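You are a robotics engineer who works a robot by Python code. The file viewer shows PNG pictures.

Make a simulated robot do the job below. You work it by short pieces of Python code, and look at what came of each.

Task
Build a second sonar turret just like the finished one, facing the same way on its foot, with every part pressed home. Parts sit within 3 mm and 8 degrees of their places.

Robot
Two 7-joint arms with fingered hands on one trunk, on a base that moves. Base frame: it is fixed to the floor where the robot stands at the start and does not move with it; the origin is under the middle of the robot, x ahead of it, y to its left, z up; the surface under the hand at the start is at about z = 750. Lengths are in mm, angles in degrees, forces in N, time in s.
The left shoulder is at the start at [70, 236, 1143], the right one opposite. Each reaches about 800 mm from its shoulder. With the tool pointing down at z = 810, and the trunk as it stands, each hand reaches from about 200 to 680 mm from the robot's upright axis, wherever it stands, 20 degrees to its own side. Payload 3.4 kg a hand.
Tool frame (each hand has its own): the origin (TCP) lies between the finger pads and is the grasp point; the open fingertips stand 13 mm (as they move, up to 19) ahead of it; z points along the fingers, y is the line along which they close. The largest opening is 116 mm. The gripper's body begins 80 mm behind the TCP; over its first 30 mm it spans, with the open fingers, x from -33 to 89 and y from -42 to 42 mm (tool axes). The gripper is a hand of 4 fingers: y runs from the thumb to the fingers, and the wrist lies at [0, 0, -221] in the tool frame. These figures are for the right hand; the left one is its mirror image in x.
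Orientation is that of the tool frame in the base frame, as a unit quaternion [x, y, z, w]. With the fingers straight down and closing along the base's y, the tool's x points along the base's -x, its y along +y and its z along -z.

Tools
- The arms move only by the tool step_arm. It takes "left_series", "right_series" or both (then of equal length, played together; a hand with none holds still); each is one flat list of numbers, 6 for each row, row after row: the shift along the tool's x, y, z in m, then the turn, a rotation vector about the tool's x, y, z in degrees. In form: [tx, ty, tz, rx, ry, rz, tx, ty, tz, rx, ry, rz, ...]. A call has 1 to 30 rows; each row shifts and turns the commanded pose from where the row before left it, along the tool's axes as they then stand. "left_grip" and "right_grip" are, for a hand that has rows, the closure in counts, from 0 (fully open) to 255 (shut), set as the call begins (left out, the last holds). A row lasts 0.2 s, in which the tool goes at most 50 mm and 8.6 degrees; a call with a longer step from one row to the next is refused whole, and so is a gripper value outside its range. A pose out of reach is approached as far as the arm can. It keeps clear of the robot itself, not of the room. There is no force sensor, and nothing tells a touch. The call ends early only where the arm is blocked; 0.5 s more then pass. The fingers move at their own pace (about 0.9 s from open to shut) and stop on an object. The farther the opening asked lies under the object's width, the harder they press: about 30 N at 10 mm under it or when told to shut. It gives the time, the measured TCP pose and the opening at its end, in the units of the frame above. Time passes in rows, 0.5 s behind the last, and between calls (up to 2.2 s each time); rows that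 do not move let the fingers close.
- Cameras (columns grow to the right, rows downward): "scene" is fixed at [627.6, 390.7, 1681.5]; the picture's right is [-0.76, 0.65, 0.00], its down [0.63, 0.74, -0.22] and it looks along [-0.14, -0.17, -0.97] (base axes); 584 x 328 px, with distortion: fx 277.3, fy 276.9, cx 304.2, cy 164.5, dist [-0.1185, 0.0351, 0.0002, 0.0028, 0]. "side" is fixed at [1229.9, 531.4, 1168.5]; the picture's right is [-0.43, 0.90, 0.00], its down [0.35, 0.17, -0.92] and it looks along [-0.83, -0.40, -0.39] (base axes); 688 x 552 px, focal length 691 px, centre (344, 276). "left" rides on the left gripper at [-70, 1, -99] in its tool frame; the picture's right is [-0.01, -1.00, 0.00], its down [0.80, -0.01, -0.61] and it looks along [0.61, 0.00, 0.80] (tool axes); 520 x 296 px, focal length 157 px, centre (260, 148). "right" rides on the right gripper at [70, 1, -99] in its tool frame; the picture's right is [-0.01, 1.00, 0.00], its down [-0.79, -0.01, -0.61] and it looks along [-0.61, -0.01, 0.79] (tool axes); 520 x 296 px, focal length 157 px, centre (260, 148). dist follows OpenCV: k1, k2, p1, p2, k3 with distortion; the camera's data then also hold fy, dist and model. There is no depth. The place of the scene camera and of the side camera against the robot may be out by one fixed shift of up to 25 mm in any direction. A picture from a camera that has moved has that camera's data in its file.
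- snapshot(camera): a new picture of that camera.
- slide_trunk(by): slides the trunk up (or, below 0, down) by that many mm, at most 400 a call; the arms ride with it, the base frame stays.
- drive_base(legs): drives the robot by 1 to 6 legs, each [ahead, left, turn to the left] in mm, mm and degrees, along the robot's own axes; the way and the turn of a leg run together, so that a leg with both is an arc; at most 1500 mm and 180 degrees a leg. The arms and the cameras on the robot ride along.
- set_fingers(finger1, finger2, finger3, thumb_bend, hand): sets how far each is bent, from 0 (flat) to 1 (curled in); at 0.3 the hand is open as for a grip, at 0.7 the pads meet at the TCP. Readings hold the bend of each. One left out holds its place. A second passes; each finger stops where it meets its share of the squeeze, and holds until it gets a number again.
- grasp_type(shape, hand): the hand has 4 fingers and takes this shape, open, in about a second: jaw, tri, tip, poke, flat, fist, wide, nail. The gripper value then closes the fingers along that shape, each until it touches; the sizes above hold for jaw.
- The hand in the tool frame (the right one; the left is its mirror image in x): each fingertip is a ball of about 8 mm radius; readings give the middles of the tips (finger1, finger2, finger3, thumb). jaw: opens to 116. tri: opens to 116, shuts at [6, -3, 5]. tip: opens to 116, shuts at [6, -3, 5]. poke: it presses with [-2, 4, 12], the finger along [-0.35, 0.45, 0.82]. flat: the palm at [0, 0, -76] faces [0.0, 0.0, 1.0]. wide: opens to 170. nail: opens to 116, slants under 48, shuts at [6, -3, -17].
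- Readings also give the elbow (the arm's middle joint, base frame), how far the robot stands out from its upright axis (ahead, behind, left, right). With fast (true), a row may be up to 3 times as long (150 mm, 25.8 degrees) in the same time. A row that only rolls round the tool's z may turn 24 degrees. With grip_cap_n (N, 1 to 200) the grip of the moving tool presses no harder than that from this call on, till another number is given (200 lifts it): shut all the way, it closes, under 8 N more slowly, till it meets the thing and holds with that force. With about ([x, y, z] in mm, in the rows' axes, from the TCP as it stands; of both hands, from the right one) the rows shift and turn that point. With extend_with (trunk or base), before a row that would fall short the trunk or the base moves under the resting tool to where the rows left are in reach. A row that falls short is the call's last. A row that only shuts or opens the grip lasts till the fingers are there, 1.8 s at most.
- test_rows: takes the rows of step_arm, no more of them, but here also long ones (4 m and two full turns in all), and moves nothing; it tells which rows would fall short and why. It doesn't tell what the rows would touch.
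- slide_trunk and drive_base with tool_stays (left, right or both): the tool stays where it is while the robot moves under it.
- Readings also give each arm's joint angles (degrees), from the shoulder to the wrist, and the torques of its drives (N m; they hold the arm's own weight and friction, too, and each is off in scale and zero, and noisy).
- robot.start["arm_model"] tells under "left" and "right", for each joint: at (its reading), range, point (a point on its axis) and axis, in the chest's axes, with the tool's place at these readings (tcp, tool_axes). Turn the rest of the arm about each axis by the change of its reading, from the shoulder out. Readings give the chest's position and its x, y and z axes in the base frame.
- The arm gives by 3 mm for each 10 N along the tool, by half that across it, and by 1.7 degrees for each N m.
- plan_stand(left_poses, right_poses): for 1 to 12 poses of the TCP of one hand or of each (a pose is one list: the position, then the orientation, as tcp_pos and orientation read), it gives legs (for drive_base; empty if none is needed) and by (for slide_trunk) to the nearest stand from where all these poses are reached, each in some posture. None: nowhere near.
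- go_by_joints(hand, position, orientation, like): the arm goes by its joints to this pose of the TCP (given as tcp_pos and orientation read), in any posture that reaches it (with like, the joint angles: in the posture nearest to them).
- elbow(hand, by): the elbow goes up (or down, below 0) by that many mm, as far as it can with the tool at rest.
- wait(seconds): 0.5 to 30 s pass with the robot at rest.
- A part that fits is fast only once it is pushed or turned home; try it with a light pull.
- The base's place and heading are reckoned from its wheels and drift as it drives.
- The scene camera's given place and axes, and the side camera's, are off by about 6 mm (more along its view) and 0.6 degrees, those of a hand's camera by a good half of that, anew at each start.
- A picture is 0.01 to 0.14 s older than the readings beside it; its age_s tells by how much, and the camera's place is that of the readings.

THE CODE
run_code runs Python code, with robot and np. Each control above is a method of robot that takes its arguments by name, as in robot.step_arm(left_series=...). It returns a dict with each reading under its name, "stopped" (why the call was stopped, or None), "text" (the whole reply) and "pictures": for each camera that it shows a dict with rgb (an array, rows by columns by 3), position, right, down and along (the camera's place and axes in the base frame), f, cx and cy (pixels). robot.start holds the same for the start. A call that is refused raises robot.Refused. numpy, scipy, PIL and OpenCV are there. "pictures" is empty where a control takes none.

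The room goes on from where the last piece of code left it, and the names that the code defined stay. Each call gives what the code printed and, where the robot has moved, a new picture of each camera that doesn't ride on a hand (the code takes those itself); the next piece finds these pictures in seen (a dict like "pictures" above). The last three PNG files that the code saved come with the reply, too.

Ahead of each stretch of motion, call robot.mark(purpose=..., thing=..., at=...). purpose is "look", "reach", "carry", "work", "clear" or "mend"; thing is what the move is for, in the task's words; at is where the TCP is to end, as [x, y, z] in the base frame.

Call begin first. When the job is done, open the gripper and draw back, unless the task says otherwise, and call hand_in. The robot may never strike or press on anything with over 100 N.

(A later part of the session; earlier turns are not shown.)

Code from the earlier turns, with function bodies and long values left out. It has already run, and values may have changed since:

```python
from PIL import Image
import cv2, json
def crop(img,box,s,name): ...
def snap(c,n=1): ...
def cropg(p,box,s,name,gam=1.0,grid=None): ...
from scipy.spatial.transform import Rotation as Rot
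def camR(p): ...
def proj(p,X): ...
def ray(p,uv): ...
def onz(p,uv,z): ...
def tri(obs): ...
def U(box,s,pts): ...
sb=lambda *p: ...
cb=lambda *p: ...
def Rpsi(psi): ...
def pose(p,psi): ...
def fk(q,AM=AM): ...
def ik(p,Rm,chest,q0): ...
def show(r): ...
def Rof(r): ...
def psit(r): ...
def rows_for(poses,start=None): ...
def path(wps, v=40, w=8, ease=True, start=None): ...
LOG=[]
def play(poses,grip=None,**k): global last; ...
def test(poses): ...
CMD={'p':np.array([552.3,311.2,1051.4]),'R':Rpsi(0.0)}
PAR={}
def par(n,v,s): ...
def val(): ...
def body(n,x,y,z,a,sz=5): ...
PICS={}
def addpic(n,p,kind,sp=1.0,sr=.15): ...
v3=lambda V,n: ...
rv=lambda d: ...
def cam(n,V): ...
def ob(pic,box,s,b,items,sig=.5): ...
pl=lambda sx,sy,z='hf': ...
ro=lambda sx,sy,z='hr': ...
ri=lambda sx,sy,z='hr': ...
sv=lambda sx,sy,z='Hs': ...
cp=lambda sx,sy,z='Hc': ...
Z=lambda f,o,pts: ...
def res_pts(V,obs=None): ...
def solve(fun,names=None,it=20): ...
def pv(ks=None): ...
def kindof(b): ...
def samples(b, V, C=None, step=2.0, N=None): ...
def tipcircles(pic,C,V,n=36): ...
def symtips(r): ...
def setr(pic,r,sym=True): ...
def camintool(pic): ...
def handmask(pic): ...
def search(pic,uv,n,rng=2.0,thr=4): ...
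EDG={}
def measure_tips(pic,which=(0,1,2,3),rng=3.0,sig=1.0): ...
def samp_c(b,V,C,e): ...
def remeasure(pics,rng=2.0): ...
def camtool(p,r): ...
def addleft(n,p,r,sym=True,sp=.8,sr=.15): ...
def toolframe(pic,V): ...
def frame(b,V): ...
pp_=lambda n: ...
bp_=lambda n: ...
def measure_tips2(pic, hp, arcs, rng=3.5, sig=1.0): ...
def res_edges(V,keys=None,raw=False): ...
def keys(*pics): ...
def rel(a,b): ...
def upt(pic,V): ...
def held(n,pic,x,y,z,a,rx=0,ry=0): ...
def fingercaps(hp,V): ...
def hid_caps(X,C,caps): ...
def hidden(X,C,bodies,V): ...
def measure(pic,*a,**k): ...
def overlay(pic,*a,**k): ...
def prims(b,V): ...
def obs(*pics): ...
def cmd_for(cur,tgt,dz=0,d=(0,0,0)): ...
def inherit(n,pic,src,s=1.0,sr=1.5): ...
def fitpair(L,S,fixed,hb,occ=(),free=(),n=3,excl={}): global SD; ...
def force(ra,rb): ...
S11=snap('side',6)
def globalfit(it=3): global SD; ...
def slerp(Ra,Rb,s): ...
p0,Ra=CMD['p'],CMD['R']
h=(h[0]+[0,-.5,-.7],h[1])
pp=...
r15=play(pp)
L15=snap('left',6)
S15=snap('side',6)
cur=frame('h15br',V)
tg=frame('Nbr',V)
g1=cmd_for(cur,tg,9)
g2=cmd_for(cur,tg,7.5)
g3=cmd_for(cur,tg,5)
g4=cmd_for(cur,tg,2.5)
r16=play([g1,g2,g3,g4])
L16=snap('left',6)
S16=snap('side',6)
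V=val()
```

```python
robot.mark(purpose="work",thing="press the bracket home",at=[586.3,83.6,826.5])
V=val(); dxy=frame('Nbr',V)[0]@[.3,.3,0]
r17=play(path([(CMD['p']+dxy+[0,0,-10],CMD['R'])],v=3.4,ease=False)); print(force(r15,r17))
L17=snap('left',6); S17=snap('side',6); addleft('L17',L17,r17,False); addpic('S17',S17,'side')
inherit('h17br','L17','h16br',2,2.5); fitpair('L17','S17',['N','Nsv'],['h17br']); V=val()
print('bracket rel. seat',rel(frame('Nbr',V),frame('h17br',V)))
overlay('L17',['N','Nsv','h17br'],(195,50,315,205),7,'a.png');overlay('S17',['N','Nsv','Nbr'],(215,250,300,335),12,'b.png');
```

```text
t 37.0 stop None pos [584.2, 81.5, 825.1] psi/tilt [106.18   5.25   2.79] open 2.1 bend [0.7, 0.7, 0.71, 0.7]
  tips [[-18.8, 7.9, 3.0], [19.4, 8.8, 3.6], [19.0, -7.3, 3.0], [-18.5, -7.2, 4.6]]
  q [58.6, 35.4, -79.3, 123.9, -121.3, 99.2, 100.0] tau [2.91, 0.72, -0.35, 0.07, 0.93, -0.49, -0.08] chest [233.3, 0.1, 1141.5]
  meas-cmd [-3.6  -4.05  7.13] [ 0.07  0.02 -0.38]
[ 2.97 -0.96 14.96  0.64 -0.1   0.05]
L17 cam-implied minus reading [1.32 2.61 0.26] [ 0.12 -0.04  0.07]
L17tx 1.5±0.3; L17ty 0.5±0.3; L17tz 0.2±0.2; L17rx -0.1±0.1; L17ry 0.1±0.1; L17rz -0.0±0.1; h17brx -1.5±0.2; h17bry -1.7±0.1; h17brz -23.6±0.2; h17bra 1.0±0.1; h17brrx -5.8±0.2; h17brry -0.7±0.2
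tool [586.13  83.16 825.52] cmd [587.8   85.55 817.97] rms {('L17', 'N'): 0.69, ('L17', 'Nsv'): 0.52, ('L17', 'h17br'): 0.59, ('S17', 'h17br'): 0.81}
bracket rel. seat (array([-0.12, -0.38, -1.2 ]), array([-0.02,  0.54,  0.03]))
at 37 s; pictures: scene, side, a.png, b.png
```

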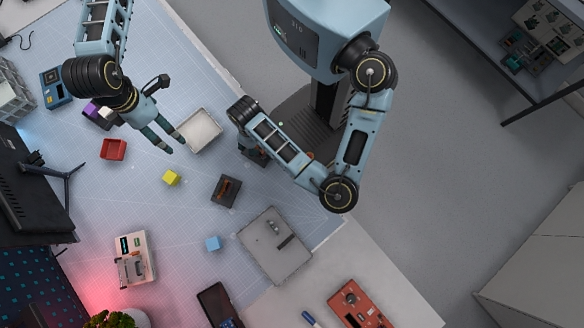

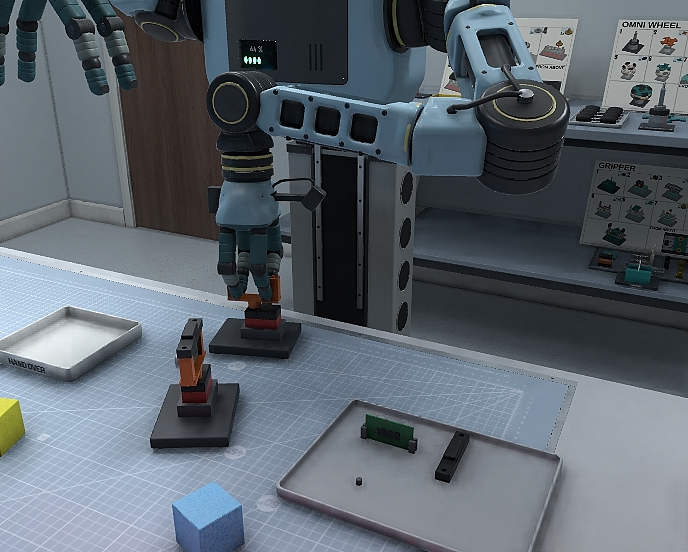

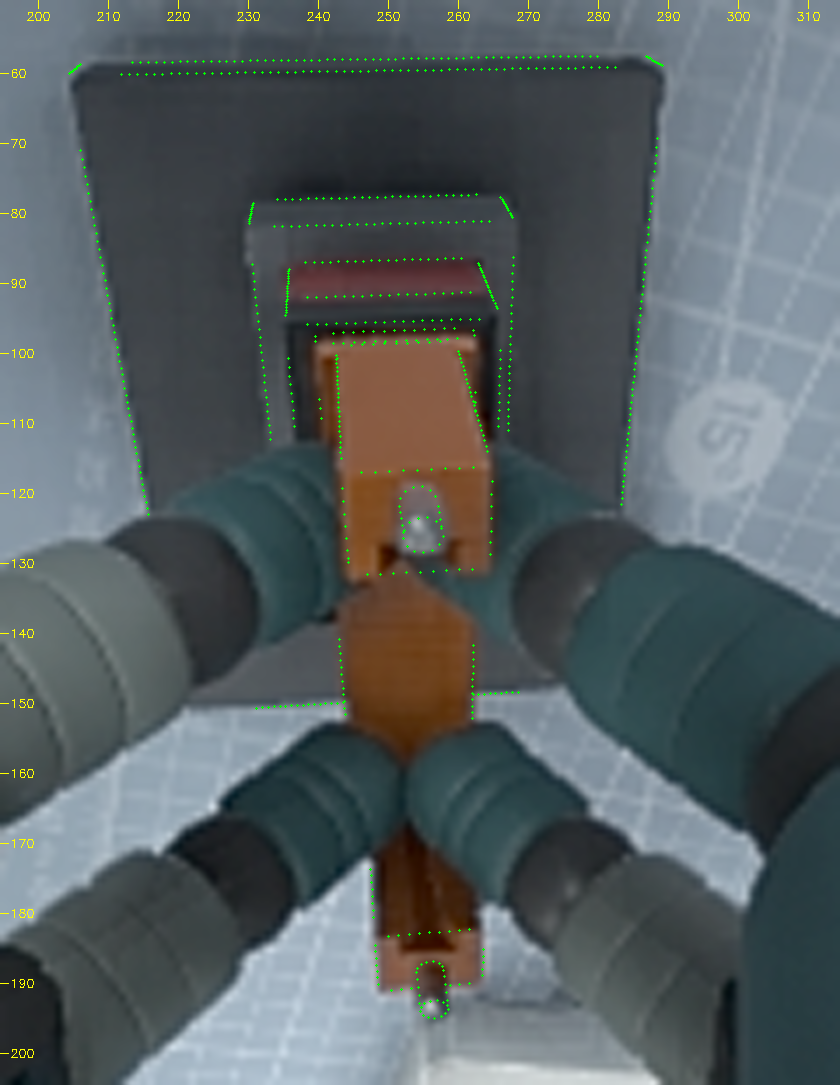

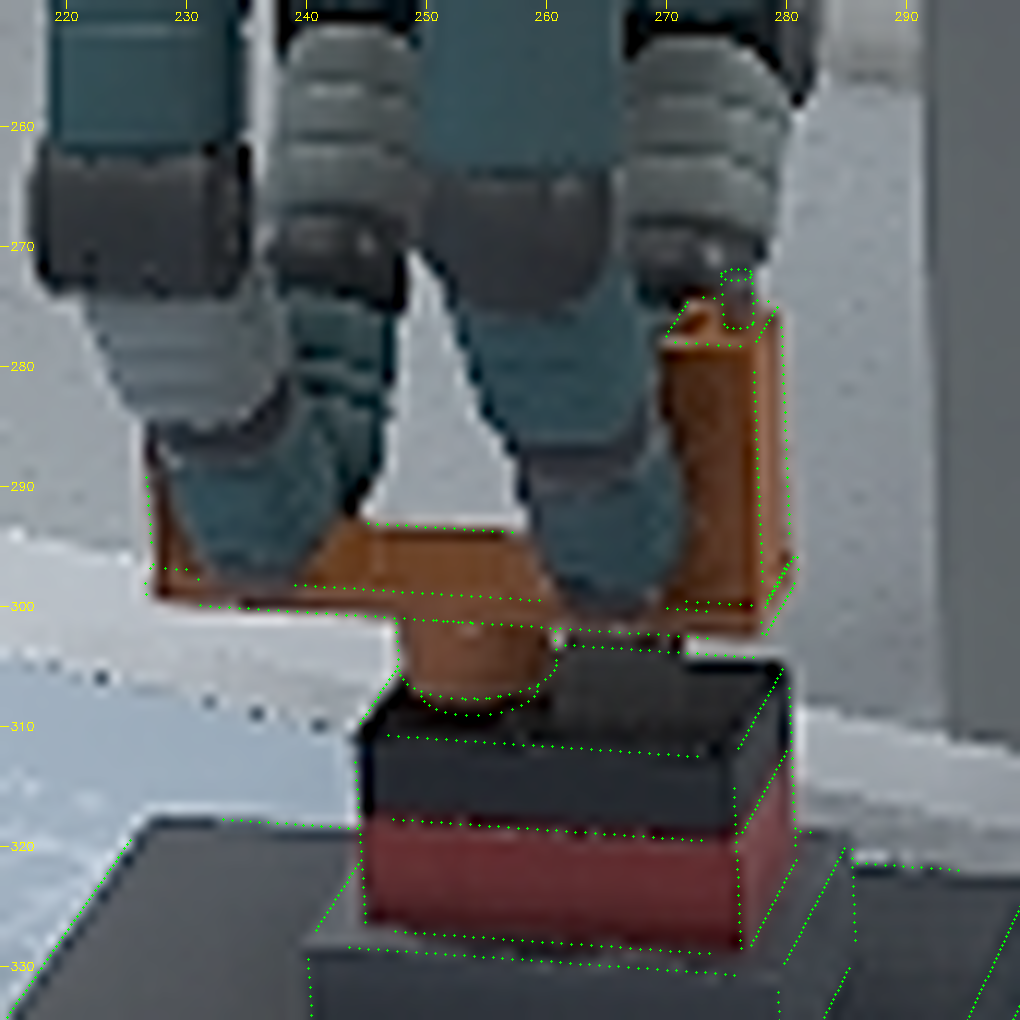

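```python
robot.mark(purpose="work",thing="light pull on the bracket",at=[586.3,83.6,827.5])
r18=play(path([(CMD['p']+[0,0,9.5],CMD['R'])],v=5,ease=False)); print(force(r15,r18))
L18=snap('left',4); S18=snap('side',4); addleft('L18',L18,r18,False); addpic('S18',S18,'side')
inherit('h18br','L18','h17br',2,2.5); fitpair('L18','S18',['N','Nsv'],['h18br']); V=val()
print('bracket rel. seat',rel(frame('Nbr',V),frame('h18br',V)))
overlay('S18',['N','Nsv','Nbr'],(215,250,300,335),12,'b.png');
```

```text
t 37.9 stop None pos [585.1, 83.0, 827.5] psi/tilt [106.09   4.93   2.74] open 1.9 bend [0.7, 0.7, 0.71, 0.7]
  tips [[-19.5, 9.2, 2.6], [19.4, 8.8, 3.6], [19.0, -7.3, 3.0], [-18.5, -7.2, 4.6]]
  q [58.8, 35.4, -79.0, 124.2, -120.7, 99.7, 100.1] tau [8.18, 0.52, 4.67, 1.83, 0.18, -0.01, -0.06] chest [233.6, 1.2, 1141.4]
  meas-cmd [-2.7  -2.55  0.03] [ 0.02  0.35 -0.46]
[ 1.94 -3.96 -2.45  0.94  0.01  0.06]
L18 cam-implied minus reading [-0.09  0.66 -0.12] [ 0.11 -0.08  0.06]
L18tx 1.2±0.3; L18ty 0.5±0.3; L18tz 0.4±0.2; L18rx -0.1±0.1; L18ry 0.1±0.1; L18rz -0.0±0.1; h18brx -1.3±0.2; h18bry -1.9±0.1; h18brz -23.4±0.2; h18bra 0.8±0.1; h18brrx -5.8±0.2; h18brry -1.1±0.2
tool [585.97  83.61 827.93] cmd [587.8   85.55 827.47] rms {('L18', 'N'): 0.66, ('L18', 'Nsv'): 0.32, ('L18', 'h18br'): 0.61, ('S18', 'h18br'): 0.63}
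bracket rel. seat (array([-0.32, -0.77,  1.4 ]), array([-0.42,  0.1 , -0.22]))
at 38 s; pictures: scene, side, b.png
```

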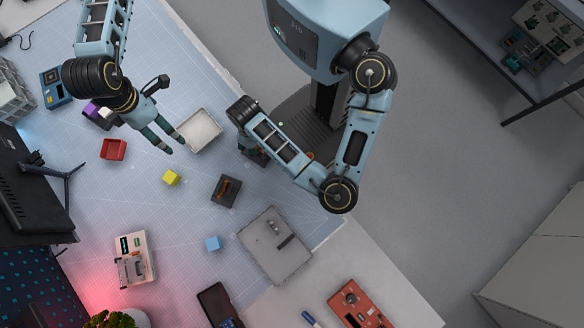

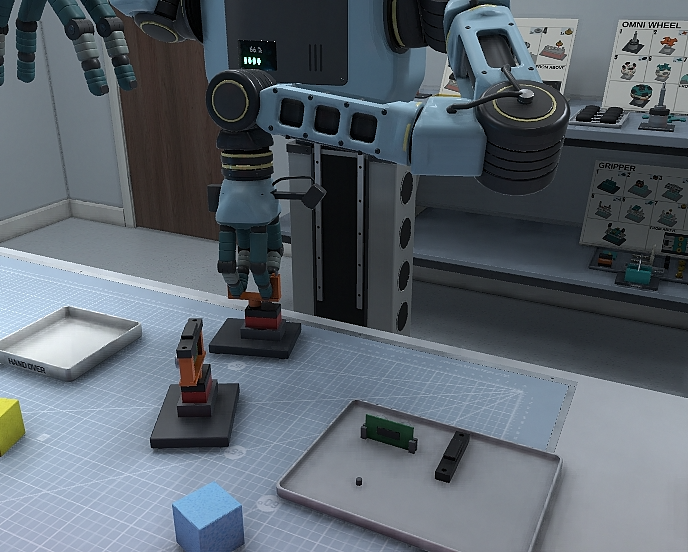

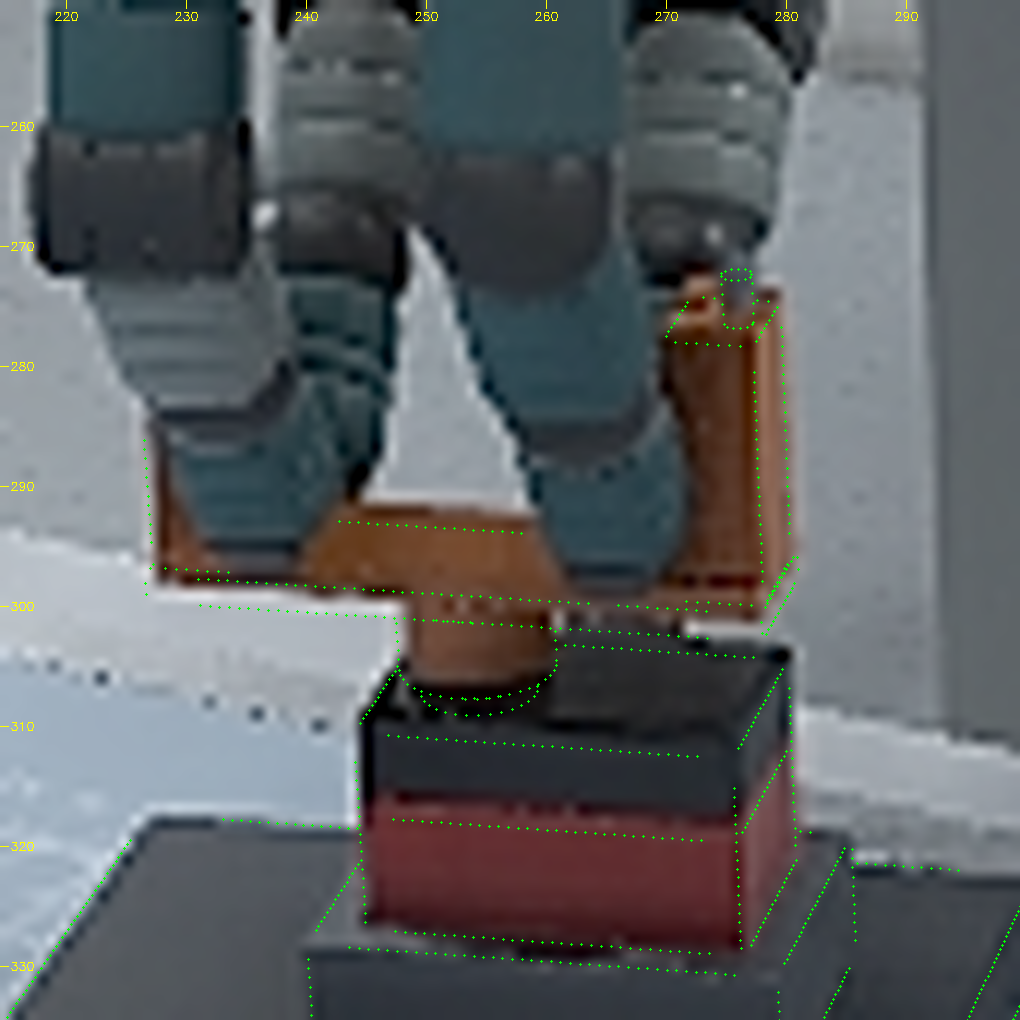

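```python
def freebody(n,src,pics=None):
    V=val(); R,t=frame(src,V); a=np.degrees(np.arctan2(R[1,0],R[0,0]))
    for k,v,s in(('x',t[0],.4),('y',t[1],.4),('z',t[2],3),('a',a,1),('rx',0,1e-4),('ry',0,1e-4)): par(n+k,v,s)
def dz_fit(pic,b,others,sel=None):
    # vertical offset of body b against the foot in one picture (camera may shift)
    n='X'+b[-2:]; freebody(n,b); saved={k:EDG[k] for k in keys(pic)}
    for k in saved: del EDG[k]
    hand=PICS[pic]['kind'] in('left','right'); ft=b[0]
    for k in 'xy': PAR[n+k][2]=.15
    keep={k:PAR[k][0] for k in (pp_(pic) if hand else [])}
    for i in range(2):
        measure(pic,[ft,n],others,2.0); sd=solve(lambda V:res_edges(V,keys(pic)),bp_(n)+(pp_(pic) if hand else []),6)
    V=val(); out=V[n+'z']-frame(b,V)[1][2]
    for k in keys(pic): del EDG[k]
    EDG.update(saved)
    for k,v in keep.items(): PAR[k][0]=v
    for k in bp_(n): del PAR[k]
    return round(out,2),round(sd[n+'z'],2)
for pic in('S0','S11','S17','L2','L11'): print('finished servo',pic,dz_fit(pic,'Fsv',['Fbr','Fcp']))
for pic,o in(('S11',[]),('S15',['h15br']),('S16',['h16br']),('S17',['h17br']),('S18',['h18br']),('L15',['h15br']),('L16',['h16br']),('L17',['h17br']),('L18',['h18br'])): print('new servo',pic,dz_fit(pic,'Nsv',o))
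for pic in('S0','L2','L11'): print('finished bracket',pic,dz_fit(pic,'Fbr',['Fsv','Fcp','Fbd']))
for pic in('S16','S17','S18'): print('new bracket',pic,dz_fit(pic,'Nbr',['Nsv']))
cropg(np.hstack([S[ 'rgb'][295:345,235:290] for S in (S11,S17,S18)]),(0,0,165,50),8,'a.png',.6)
```

```text
finished servo S0 (np.float64(0.06), np.float64(0.18))
finished servo S11 (np.float64(0.05), np.float64(0.18))
finished servo S17 (np.float64(0.06), np.float64(0.18))
finished servo L2 (np.float64(0.15), np.float64(0.39))
finished servo L11 (np.float64(0.23), np.float64(0.24))
new servo S11 (np.float64(-0.08), np.float64(0.14))
new servo S15 (np.float64(-0.01), np.float64(0.15))
new servo S16 (np.float64(-0.14), np.float64(0.16))
new servo S17 (np.float64(0.1), np.float64(0.15))
new servo S18 (np.float64(1.95), np.float64(0.15))
new servo L15 (np.float64(0.51), np.float64(0.81))
new servo L16 (np.float64(0.81), np.float64(0.76))
new servo L17 (np.float64(2.45), np.float64(0.71))
new servo L18 (np.float64(2.98), np.float64(0.72))
finished bracket S0 (np.float64(-0.17), np.float64(0.2))
finished bracket L2 (np.float64(-0.6), np.float64(0.41))
finished bracket L11 (np.float64(-0.05), np.float64(0.24))
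new bracket S16 (np.float64(0.94), np.float64(0.15))
new bracket S17 (np.float64(-0.31), np.float64(0.14))
new bracket S18 (np.float64(1.36), np.float64(0.14))
at 38 s; pictures: a.png
```

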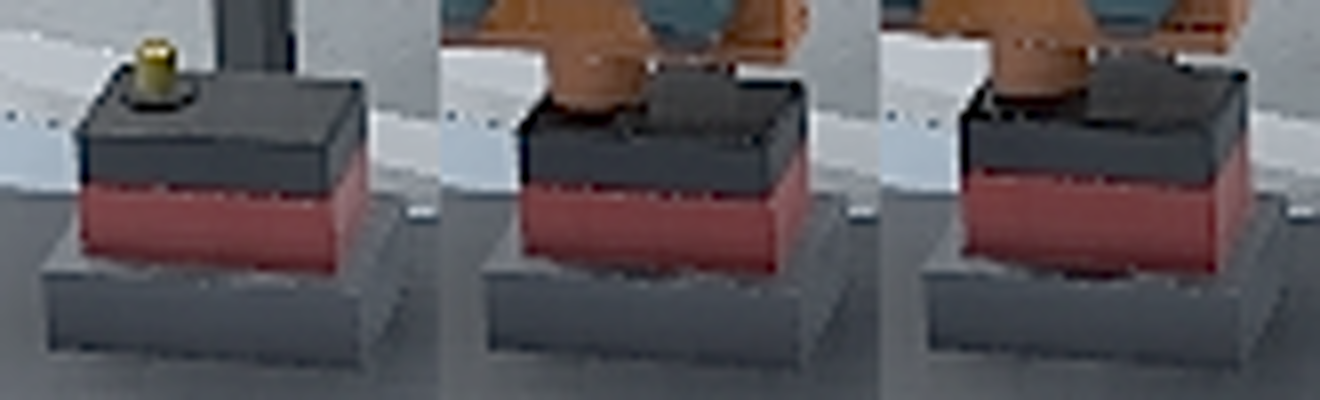

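```python
robot.mark(purpose="work",thing="press servo and bracket home",at=[586.2,83.4,825.3])
r19=play(path([(CMD['p']+[0,0,-17],CMD['R'])],v=4.3,ease=False)); print(force(r15,r19))
L19=snap('left',4); S19=snap('side',6); addleft('L19',L19,r19,False); addpic('S19',S19,'side')
inherit('h19br','L19','h17br',2,2.5); fitpair('L19','S19',['N','Nsv'],['h19br']); V=val()
print('bracket rel. seat',rel(frame('Nbr',V),frame('h19br',V))); print(dz_fit('S19','Nsv',['h19br']),dz_fit('S19','Nbr',['Nsv']))
overlay('S19',['N','Nsv','Nbr'],(215,250,300,335),12,'b.png');
```

```text
t 39.1 stop None pos [585.2, 82.0, 825.7] psi/tilt [106.26   5.47   2.9 ] open 2.8 bend [0.7, 0.71, 0.71, 0.7]
  tips [[-18.6, 8.5, 3.0], [19.4, 8.8, 3.6], [18.6, -8.2, 3.0], [-18.5, -7.2, 4.6]]
  q [58.5, 35.2, -79.4, 123.5, -121.7, 99.1, 99.8] tau [-0.93, 2.1, -4.39, -2.04, 1.04, -1.2, -0.06] chest [229.9, 0.5, 1142.7]
  meas-cmd [-2.6  -3.55 15.23] [ 0.18 -0.21 -0.31]
[ 2.08 -1.8  31.1   1.35  0.04  0.11]
L19 cam-implied minus reading [ 0.25 -0.15 -1.06] [ 0.11  0.01 -0.08]
L19tx 1.1±0.3; L19ty 0.7±0.3; L19tz 0.1±0.2; L19rx -0.0±0.1; L19ry 0.2±0.1; L19rz -0.0±0.1; h19brx -1.8±0.2; h19bry -1.6±0.1; h19brz -23.1±0.2; h19bra 1.0±0.1; h19brrx -6.3±0.2; h19brry -0.4±0.2
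tool [586.02  82.55 825.24] cmd [587.8   85.55 810.47] rms {('L19', 'N'): 0.59, ('L19', 'Nsv'): 0.51, ('L19', 'h19br'): 0.62, ('S19', 'h19br'): 0.75}
bracket rel. seat (array([ 0.11, -0.52, -0.95]), array([-0.43,  0.91,  0.04]))
(np.float64(0.28), np.float64(0.15)) (np.float64(-0.23), np.float64(0.14))
at 39 s; pictures: scene, side, b.png
```

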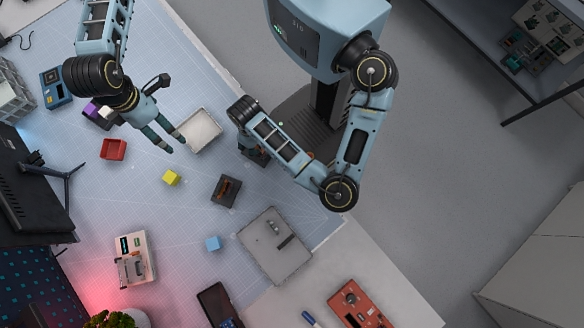

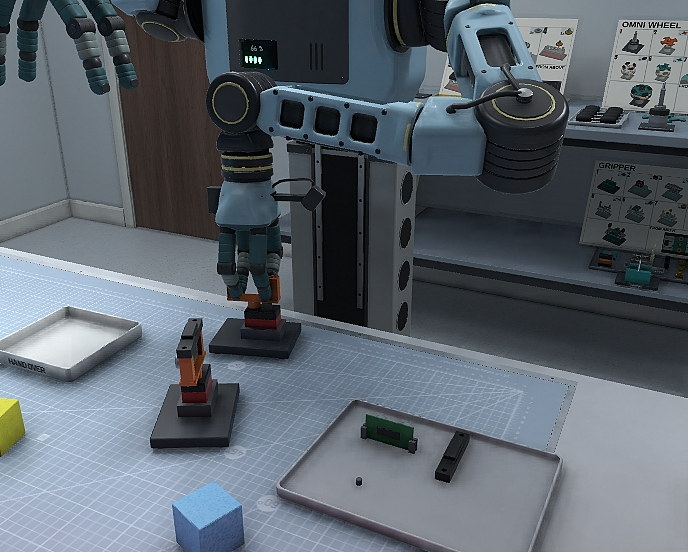

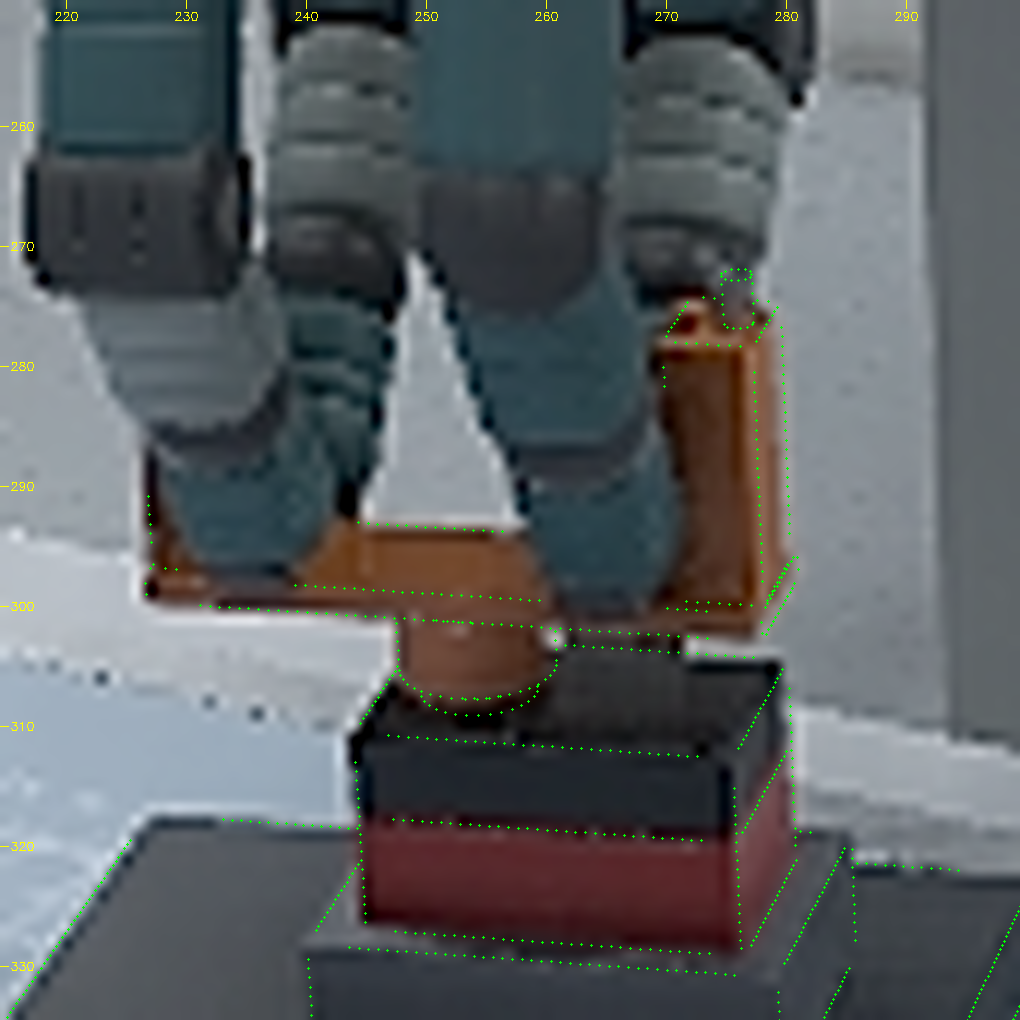

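```python
robot.mark(purpose="work",thing="light pull on the bracket and servo",at=[586.2,83.4,826.5])
r20=play(path([(np.r_[CMD['p'][:2],826.6],CMD['R'])],v=5.5,ease=False)); print(force(r15,r20))
L20=snap('left',4); S20=snap('side',6); addleft('L20',L20,r20,False); addpic('S20',S20,'side')
inherit('h20br','L20','h17br',2,2.5); fitpair('L20','S20',['N','Nsv'],['h20br']); V=val()
print('bracket rel. seat',rel(frame('Nbr',V),frame('h20br',V))); print(dz_fit('S20','Nsv',['h20br']),dz_fit('S20','Nbr',['Nsv']))
overlay('S20',['N','Nsv','Nbr'],(215,250,300,335),12,'b.png');
```

```text
t 40.9 stop None pos [584.6, 84.0, 827.7] psi/tilt [106.25   4.85   2.65] open 2.2 bend [0.7, 0.7, 0.71, 0.7]
  tips [[-18.4, 8.4, 2.9], [19.4, 8.8, 3.6], [18.9, -7.1, 2.4], [-18.5, -7.2, 4.6]]
  q [58.6, 35.4, -78.9, 124.0, -120.8, 99.6, 99.9] tau [7.9, -0.15, 4.57, 1.46, -0.19, -0.03, -0.11] chest [234.5, 1.6, 1141.6]
  meas-cmd [-3.2  -1.55  1.1 ] [-0.08  0.41 -0.31]
[ 0.66 -0.55 -0.49  0.14  0.14  0.04]
L20 cam-implied minus reading [-0.16 -0.34 -1.77] [0.17 0.02 0.  ]
L20tx 2.2±0.3; L20ty -0.2±0.3; L20tz 0.4±0.2; L20rx 0.1±0.1; L20ry 0.1±0.1; L20rz -0.1±0.1; h20brx -1.7±0.2; h20bry -1.8±0.1; h20brz -23.4±0.2; h20bra 1.0±0.1; h20brrx -6.3±0.2; h20brry -0.7±0.2
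tool [586.53  83.7  827.13] cmd [587.8   85.55 826.6 ] rms {('L20', 'N'): 0.7, ('L20', 'Nsv'): 0.46, ('L20', 'h20br'): 0.6, ('S20', 'h20br'): 0.71}
bracket rel. seat (array([-0.71, -0.11,  0.63]), array([-0.87,  0.65,  0.1 ]))
(np.float64(1.11), np.float64(0.15)) (np.float64(0.5), np.float64(0.14))
at 41 s; pictures: scene, side, b.png
```

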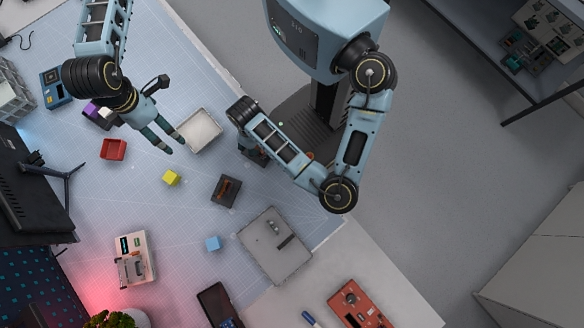

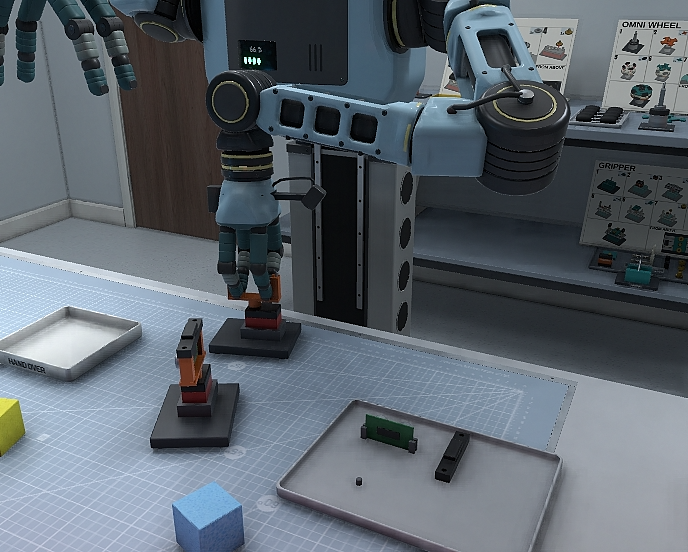

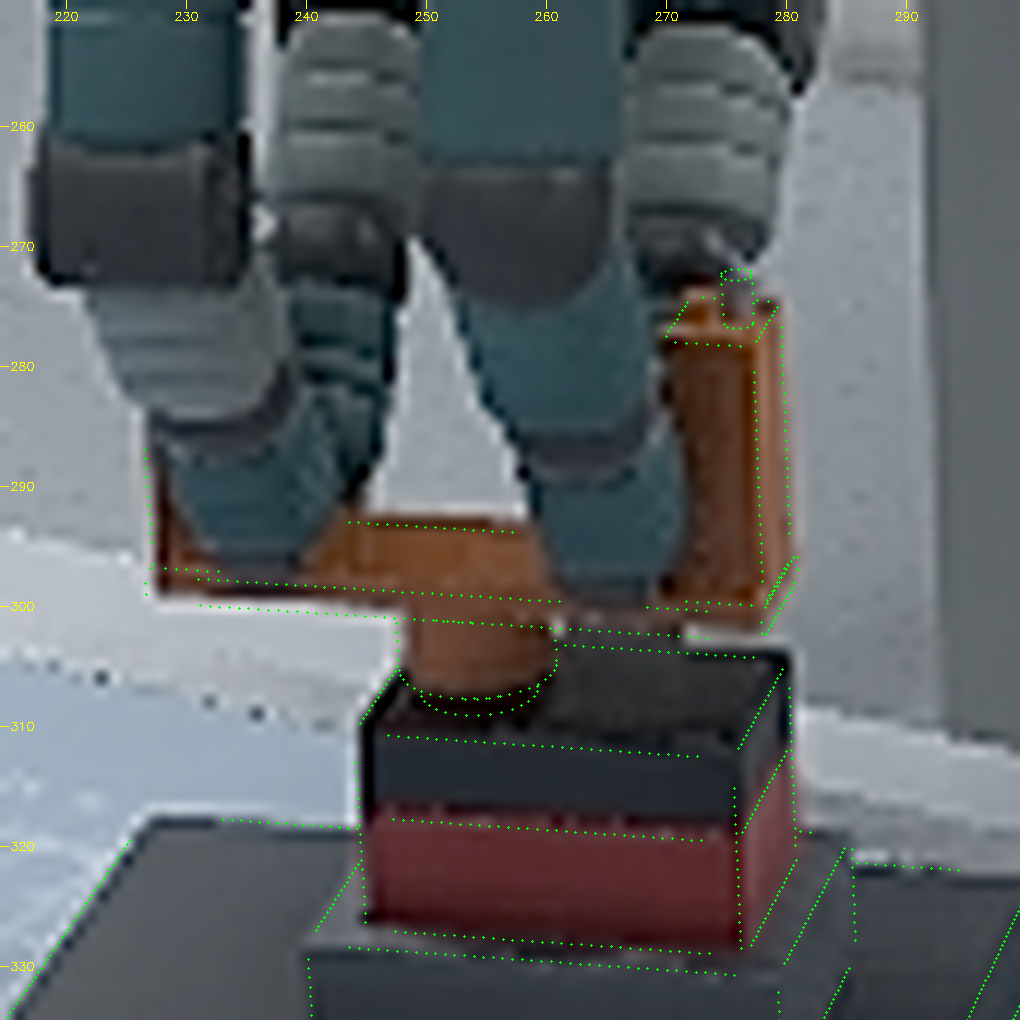

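```python
def tile(ps,box,s,name,gam=.55,cols=3,labels=None):
    ims=[]
    for i,p in enumerate(ps):
        x0,y0,x1,y1=box; a=p['rgb'][y0:y1,x0:x1].astype(float); a=(255*np.clip(a/200,0,1)**gam).astype(np.uint8); a=cv2.resize(a,None,fx=s,fy=s,interpolation=cv2.INTER_NEAREST)
        if labels: cv2.putText(a,labels[i],(4,16),0,.6,(255,255,0),2)
        ims.append(a)
    while len(ims)%cols: ims.append(np.zeros_like(ims[0]))
    Image.fromarray(np.vstack([np.hstack(ims[i:i+cols]) for i in range(0,len(ims),cols)])).save(name)
nm=['S11','S15','S16','S17','S18','S19','S20']; tile([PICS[n]['p'] for n in nm],(238,300,288,335),9,'a.png',labels=nm)
nm=['L8','L9','L10']; tile([PICS[n]['p'] for n in nm],(225,98,280,135),8,'b.png',labels=nm)
nm=['L15','L16','L17','L18','L19','L20']; tile([PICS[n]['p'] for n in nm],(225,72,273,115),9,'c.png',labels=nm)
for i,(c,R,r) in enumerate(LOG): print(i,r['time'],np.round(c,1),r['left_joint torques'],np.round(np.array(r['left_tcp_pos'])-c,1))
```

```text
0 6.9 [715. 375. 880.] [8.36, 6.1, 5.25, 1.17, 0.04, 0.1, -0.01] [-1.6 -2.3 -1.1]
1 10.0 [804.6 427.8 822. ] [11.11, 4.06, 3.3, 1.87, -0.07, 0.13, -0.07] [-0.4 -3.3 -1.7]
2 12.1 [749.2 418.1 786.8] [9.05, 6.48, 4.66, 1.49, 0.01, -0.01, -0.06] [-0.8 -0.5 -1.2]
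3 13.7 [749.2 418.1 786.8] [9.1, 6.8, 4.71, 1.67, 0.02, 0.04, -0.08] [-0.4 -0.5 -1.4]
4 17.7 [584.7  97.7 820.8] [7.56, 1.34, 4.4, 1.6, -0.03, -0.01, -0.08] [-1.5 -2.3  1.2]
5 18.7 [585.7  97.2 809.4] [7.43, 1.36, 4.66, 1.64, 0.09, -0.09, -0.1] [-3.  -1.3  1.8]
6 19.9 [586.3  97.  801.9] [7.42, 0.72, 4.42, 1.89, -0.02, -0.48, -0.07] [-1.6 -2.1 -0.3]
7 21.0 [586.3  97.  787.9] [4.43, 1.07, 1.27, -0.1, -0.39, -0.96, -0.15] [-2.5 -1.2  6.9]
8 21.6 [586.3  97.  797.9] [9.54, 0.53, 6.13, 2.69, 0.06, -0.41, -0.06] [-2.9 -0.6 -2.5]
9 23.1 [586.3  97.  795.4] [7.29, 1.56, 4.21, 2.08, -0.03, -0.09, -0.04] [-2.4 -2.5  0.4]
10 26.8 [780.  316.7 818.8] [10.98, 3.53, 4.99, 1.29, 0.0, 0.12, -0.03] [-1.3 -3.   0.1]
11 28.2 [781.4 316.4 778.7] [10.85, 2.86, 4.59, 1.06, -0.08, -0.06, -0.02] [-2.2 -3.   0. ]
12 30.1 [781.4 316.4 778.7] [10.05, 3.5, 4.49, 1.11, 0.04, 0.04, -0.06] [-2.  -3.2  0.5]
13 31.4 [781.4 316.4 814.7] [10.98, 2.62, 4.95, 1.11, 0.03, 0.09, -0.11] [-1.6 -2.6 -1.4]
14 34.7 [586.1  85.1 836.9] [7.76, -0.15, 4.55, 1.21, -0.19, -0.01, -0.09] [-1.8 -2.8  0.7]
15 36.0 [587.4  85.7 828. ] [7.22, 0.96, 3.73, 1.67, 0.53, 0.31, -0.07] [-1.  -2.6  1.4]
16 37.0 [587.8  85.6 818. ] [2.91, 0.72, -0.35, 0.07, 0.93, -0.49, -0.08] [-3.6 -4.1  7.1]
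17 37.9 [587.8  85.6 827.5] [8.18, 0.52, 4.67, 1.83, 0.18, -0.01, -0.06] [-2.7 -2.6  0. ]
18 39.1 [587.8  85.6 810.5] [-0.93, 2.1, -4.39, -2.04, 1.04, -1.2, -0.06] [-2.6 -3.6 15.2]
19 40.9 [587.8  85.6 826.6] [7.9, -0.15, 4.57, 1.46, -0.19, -0.03, -0.11] [-3.2 -1.6  1.1]
at 41 s; pictures: a.png, b.png, c.png
```

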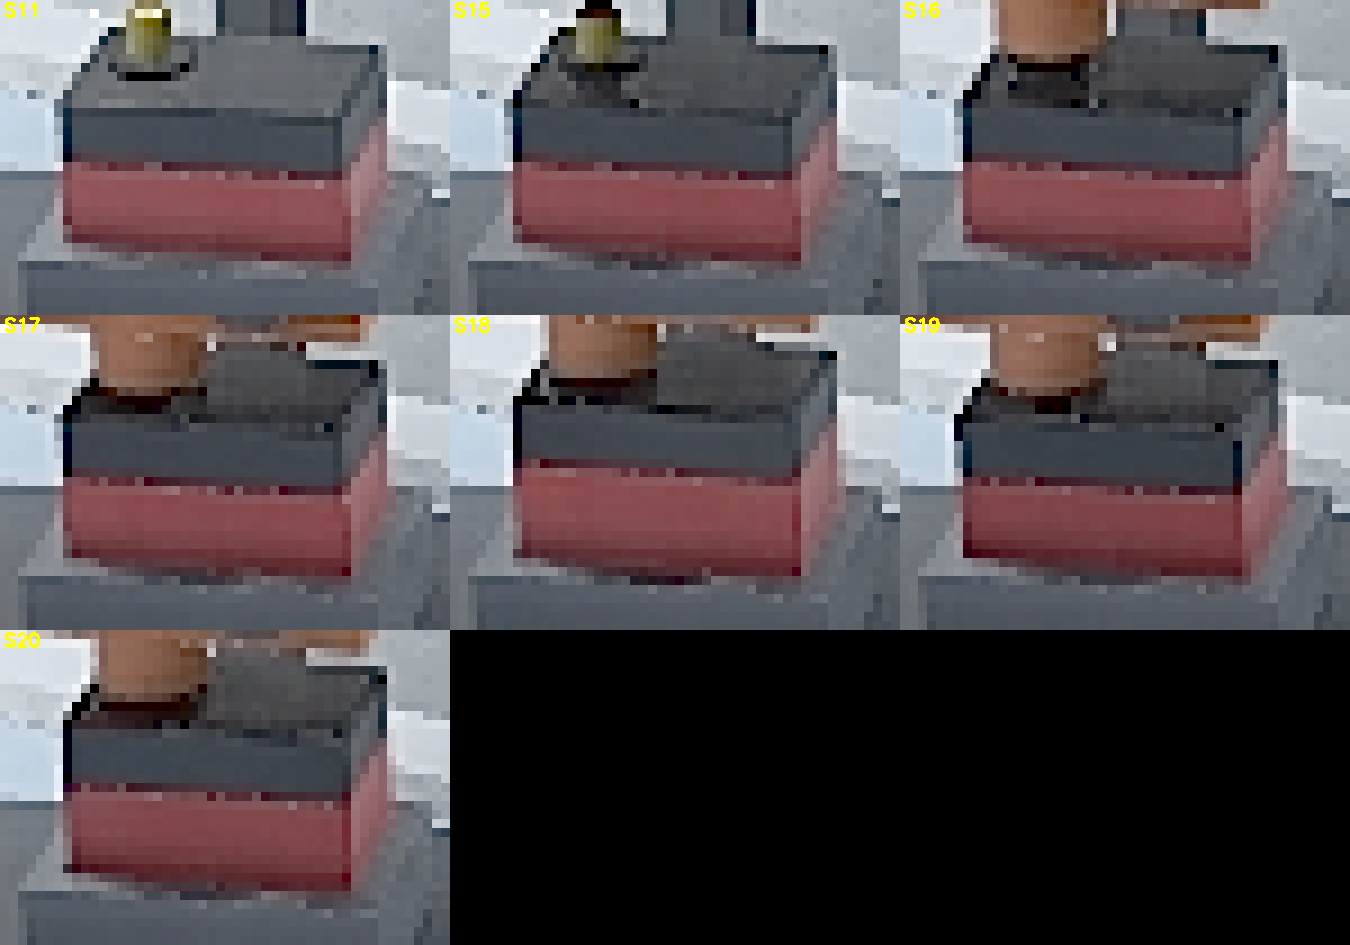

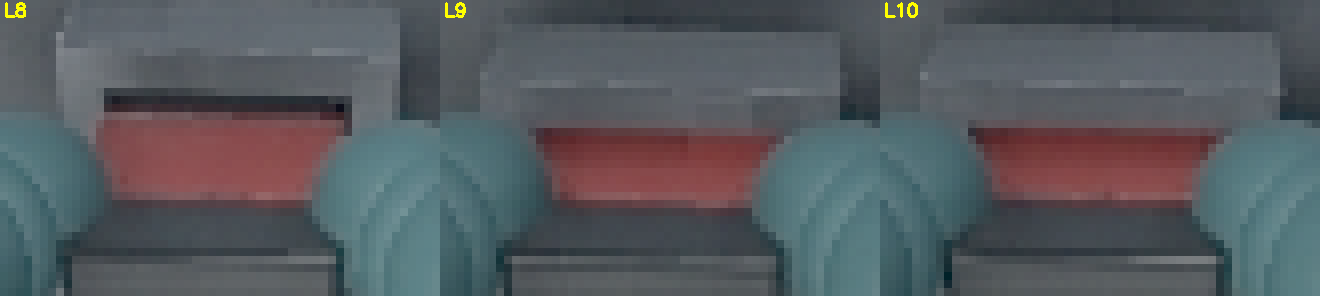

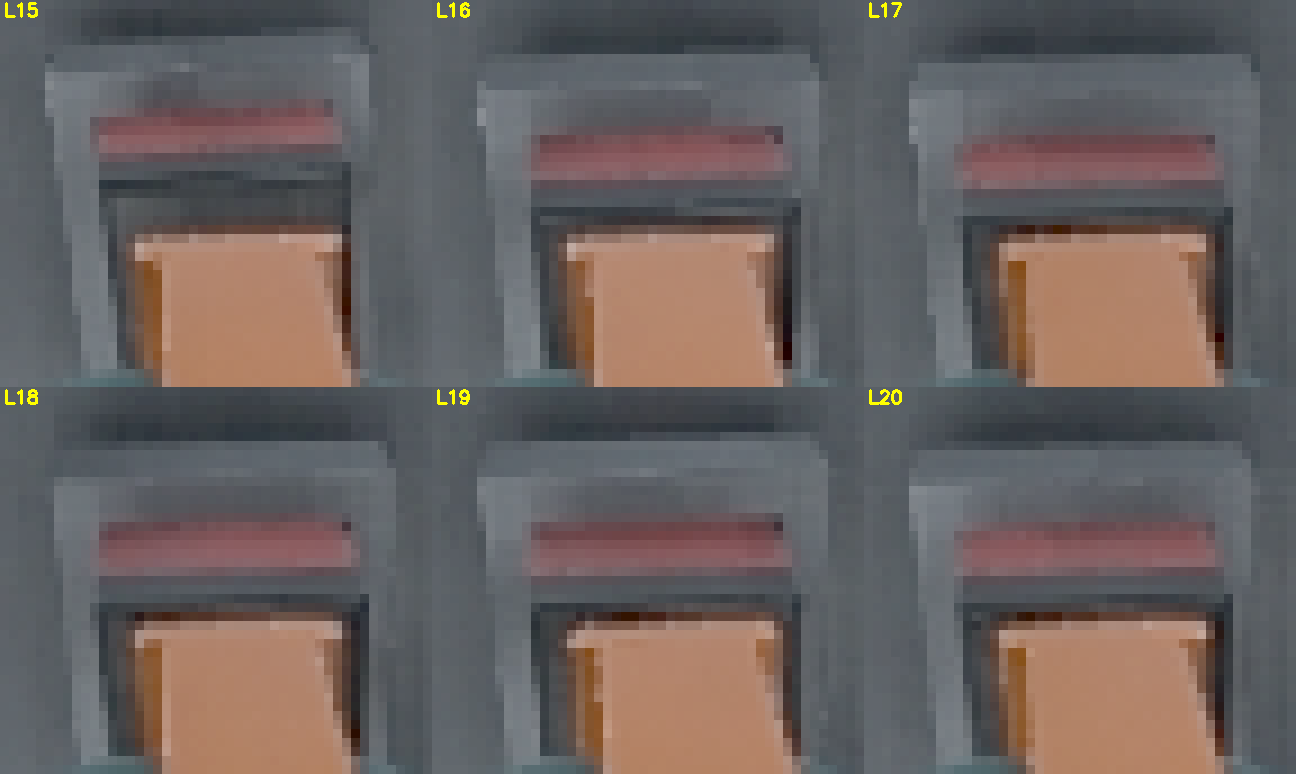

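```python
def red(p):
    a=p['rgb'].astype(float); return (a[...,0]-(a[...,1]+a[...,2])/2)/(a.sum(2)/3+8)
for n in ['S11','S15','S16','S17','S18','S19','S20']:
    R_=red(PICS[n]['p']); sub=R_[311:324,247:274]; ref=R_[321:324,247:274].mean(0); top=324-np.clip(sub/ref,0,1).sum(0)
    sub=R_[320:326,240:250]; left=250-np.clip(sub/R_[320:326,248:250].mean(1)[:,None],0,1).sum(1)
    g=PICS[n]['p']['rgb'].astype(float).mean(2)
    l2=240+np.clip((g[311:316,240:247]-40)/(g[311:316,239:241].mean(1)[:,None]-40),0,1).sum(1)
    r2=285-np.clip((g[306:316,278:285]-60)/(g[306:316,284:286].mean(1)[:,None]-60),0,1).sum(1)
    print(n,'top',top[:9].mean().round(2),top[9:18].mean().round(2),top[18:].mean().round(2),'left',left.mean().round(2),l2.mean().round(2),'right',r2.mean().round(2))
    print('   ',np.round(top,1))
```

```text
S11 top 318.24 318.78 319.47 left 245.19 244.41 right 281.14
    [317.9 317.9 318.2 318.1 318.3 318.2 318.1 318.6 318.9 318.5 318.6 318.8 318.6 318.8 318.7 319.  318.9 319.2 319.4 319.  319.3 319.3 319.6 319.3 319.6 319.7
 320. ]
S15 top 318.2 318.86 319.48 left 245.16 244.41 right 281.12
    [317.8 317.8 318.  318.  318.2 318.3 318.2 318.6 318.9 318.5 318.6 318.9 318.7 318.8 318.9 319.1 319.  319.3 319.4 319.  319.3 319.2 319.6 319.3 319.7 319.8
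 320. ]
S16 top 318.05 318.84 319.53 left 245.17 244.42 right 281.12
    [317.8 317.8 317.8 317.7 318.2 318.  318.1 318.4 318.5 318.3 318.7 318.8 318.7 318.8 318.9 319.1 319.  319.4 319.4 319.  319.4 319.4 319.6 319.5 319.8 319.7
 320.1]
S17 top 318.19 319.03 319.52 left 245.32 244.55 right 281.12
    [317.9 317.8 318.2 318.  318.3 318.1 318.6 318.3 318.5 318.8 318.9 318.7 318.8 318.8 319.3 319.2 319.1 319.7 319.3 319.3 319.3 319.7 319.3 319.6 319.7 319.8
 319.8]
S18 top 316.56 317.21 318.06 left 245.74 244.93 right 281.15
    [316.4 316.2 316.4 316.6 316.7 316.6 316.7 316.7 316.8 316.8 316.8 317.2 316.9 317.3 317.2 317.7 317.3 317.6 317.8 317.8 317.9 317.9 318.  318.  318.5 318.3
 318.3]
S19 top 318.4 319.0 319.7 left 244.97 244.05 right 280.72
    [318.  318.5 318.1 318.3 318.3 318.6 318.3 318.6 318.7 318.8 318.7 318.9 318.9 319.  318.9 319.1 319.1 319.7 319.4 319.4 319.5 320.1 319.7 319.7 319.8 320.
 319.8]
S20 top 317.73 318.13 318.82 left 245.77 244.93 right 281.17
    [317.8 317.3 317.7 317.5 317.9 317.5 317.8 317.9 318.2 318.  318.  317.9 318.  318.2 318.  318.5 318.3 318.4 318.4 318.8 318.3 318.8 318.9 319.2 318.9 319.
 319.1]
at 41 s; pictures: none, as the robot has not moved
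```

```python
def servo_px(p,n=''):
    R_=red(p); sub=R_[311:324,247:274]; ref=R_[321:324,247:274].mean(0); top=324-np.clip(sub/ref,0,1).sum(0)
    sub=R_[320:326,240:250]; left=250-np.clip(sub/R_[320:326,248:250].mean(1)[:,None],0,1).sum(1)
    g=p['rgb'].astype(float).mean(2)
    l2=240+np.clip((g[311:316,240:247]-40)/(g[311:316,239:241].mean(1)[:,None]-40),0,1).sum(1)
    r2=285-np.clip((g[306:316,278:285]-60)/(g[306:316,284:286].mean(1)[:,None]-60),0,1).sum(1)
    print(n,'top',top[:9].mean().round(2),top[9:18].mean().round(2),top[18:].mean().round(2),'left',left.mean().round(2),l2.mean().round(2),'right',r2.mean().round(2))
robot.mark(purpose="mend",thing="press the servo back home",at=[586.3,83.5,825.5])
xy=CMD['p'][:2].copy(); Rc=CMD['R'].copy()
r21=play([(np.r_[xy,z],Rc) for z in (823,819,816,816,820,823.5)]); S21=snap('side',6); servo_px(S11,'S11'); servo_px(S21,'S21')
robot.mark(purpose="clear",thing="bracket",at=[586.3,83.5,868])
r22=play([(np.r_[xy,z],Rc) for z in (824.5,827)],grip=172,grip_cap_n=200); S22=snap('side',6); L22=snap('left',4); servo_px(S22,'S22')
addleft('L22',L22,r22); addpic('S22',S22,'side')
tile([S11,S21,S22],(238,300,288,335),9,'a.png',labels=['S11','S21','S22'])
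overlay('L22',['N','Nsv','Nbr'],(195,50,315,205),7,'b.png');
```

```text
t 42.4 stop None pos [585.4, 83.3, 825.8] psi/tilt [106.09   5.02   2.67] open 2.2 bend [0.7, 0.7, 0.71, 0.7]
  tips [[-18.4, 8.4, 2.9], [19.4, 8.8, 3.6], [18.9, -7.1, 2.4], [-18.5, -7.2, 4.6]]
  q [58.5, 35.4, -79.0, 123.8, -121.0, 99.4, 99.8] tau [6.12, 1.98, 2.89, 0.71, -0.05, 0.17, -0.05] chest [233.0, 0.3, 1141.0]
  meas-cmd [-2.4  -2.25  2.3 ] [-0.05  0.25 -0.47]
S11 top 318.24 318.78 319.47 left 245.19 244.41 right 281.14
S21 top 318.39 319.12 319.69 left 245.15 244.4 right 281.12
t 43.4 stop None pos [586.6, 84.3, 826.6] psi/tilt [106.18   5.02   2.67] open 40.2 bend [0.57, 0.57, 0.56, 0.56]
  tips [[-18.4, 27.7, 4.7], [19.5, 27.1, 4.1], [18.8, -29.4, 4.3], [-19.0, -28.3, 4.7]]
  q [58.5, 35.5, -78.9, 124.0, -120.8, 99.6, 99.8] tau [8.26, 0.94, 4.6, 1.6, -0.04, 0.12, -0.04] chest [233.8, 1.0, 1141.7]
  meas-cmd [-1.2  -1.25 -0.4 ] [-0.05  0.25 -0.38]
S22 top 318.45 318.95 319.71 left 245.51 244.87 right 281.11
L22 cam-implied minus reading [-2.25 -0.31 -0.89] [0.16 0.17 0.07]
at 43 s; pictures: scene, side, a.png, b.png
```

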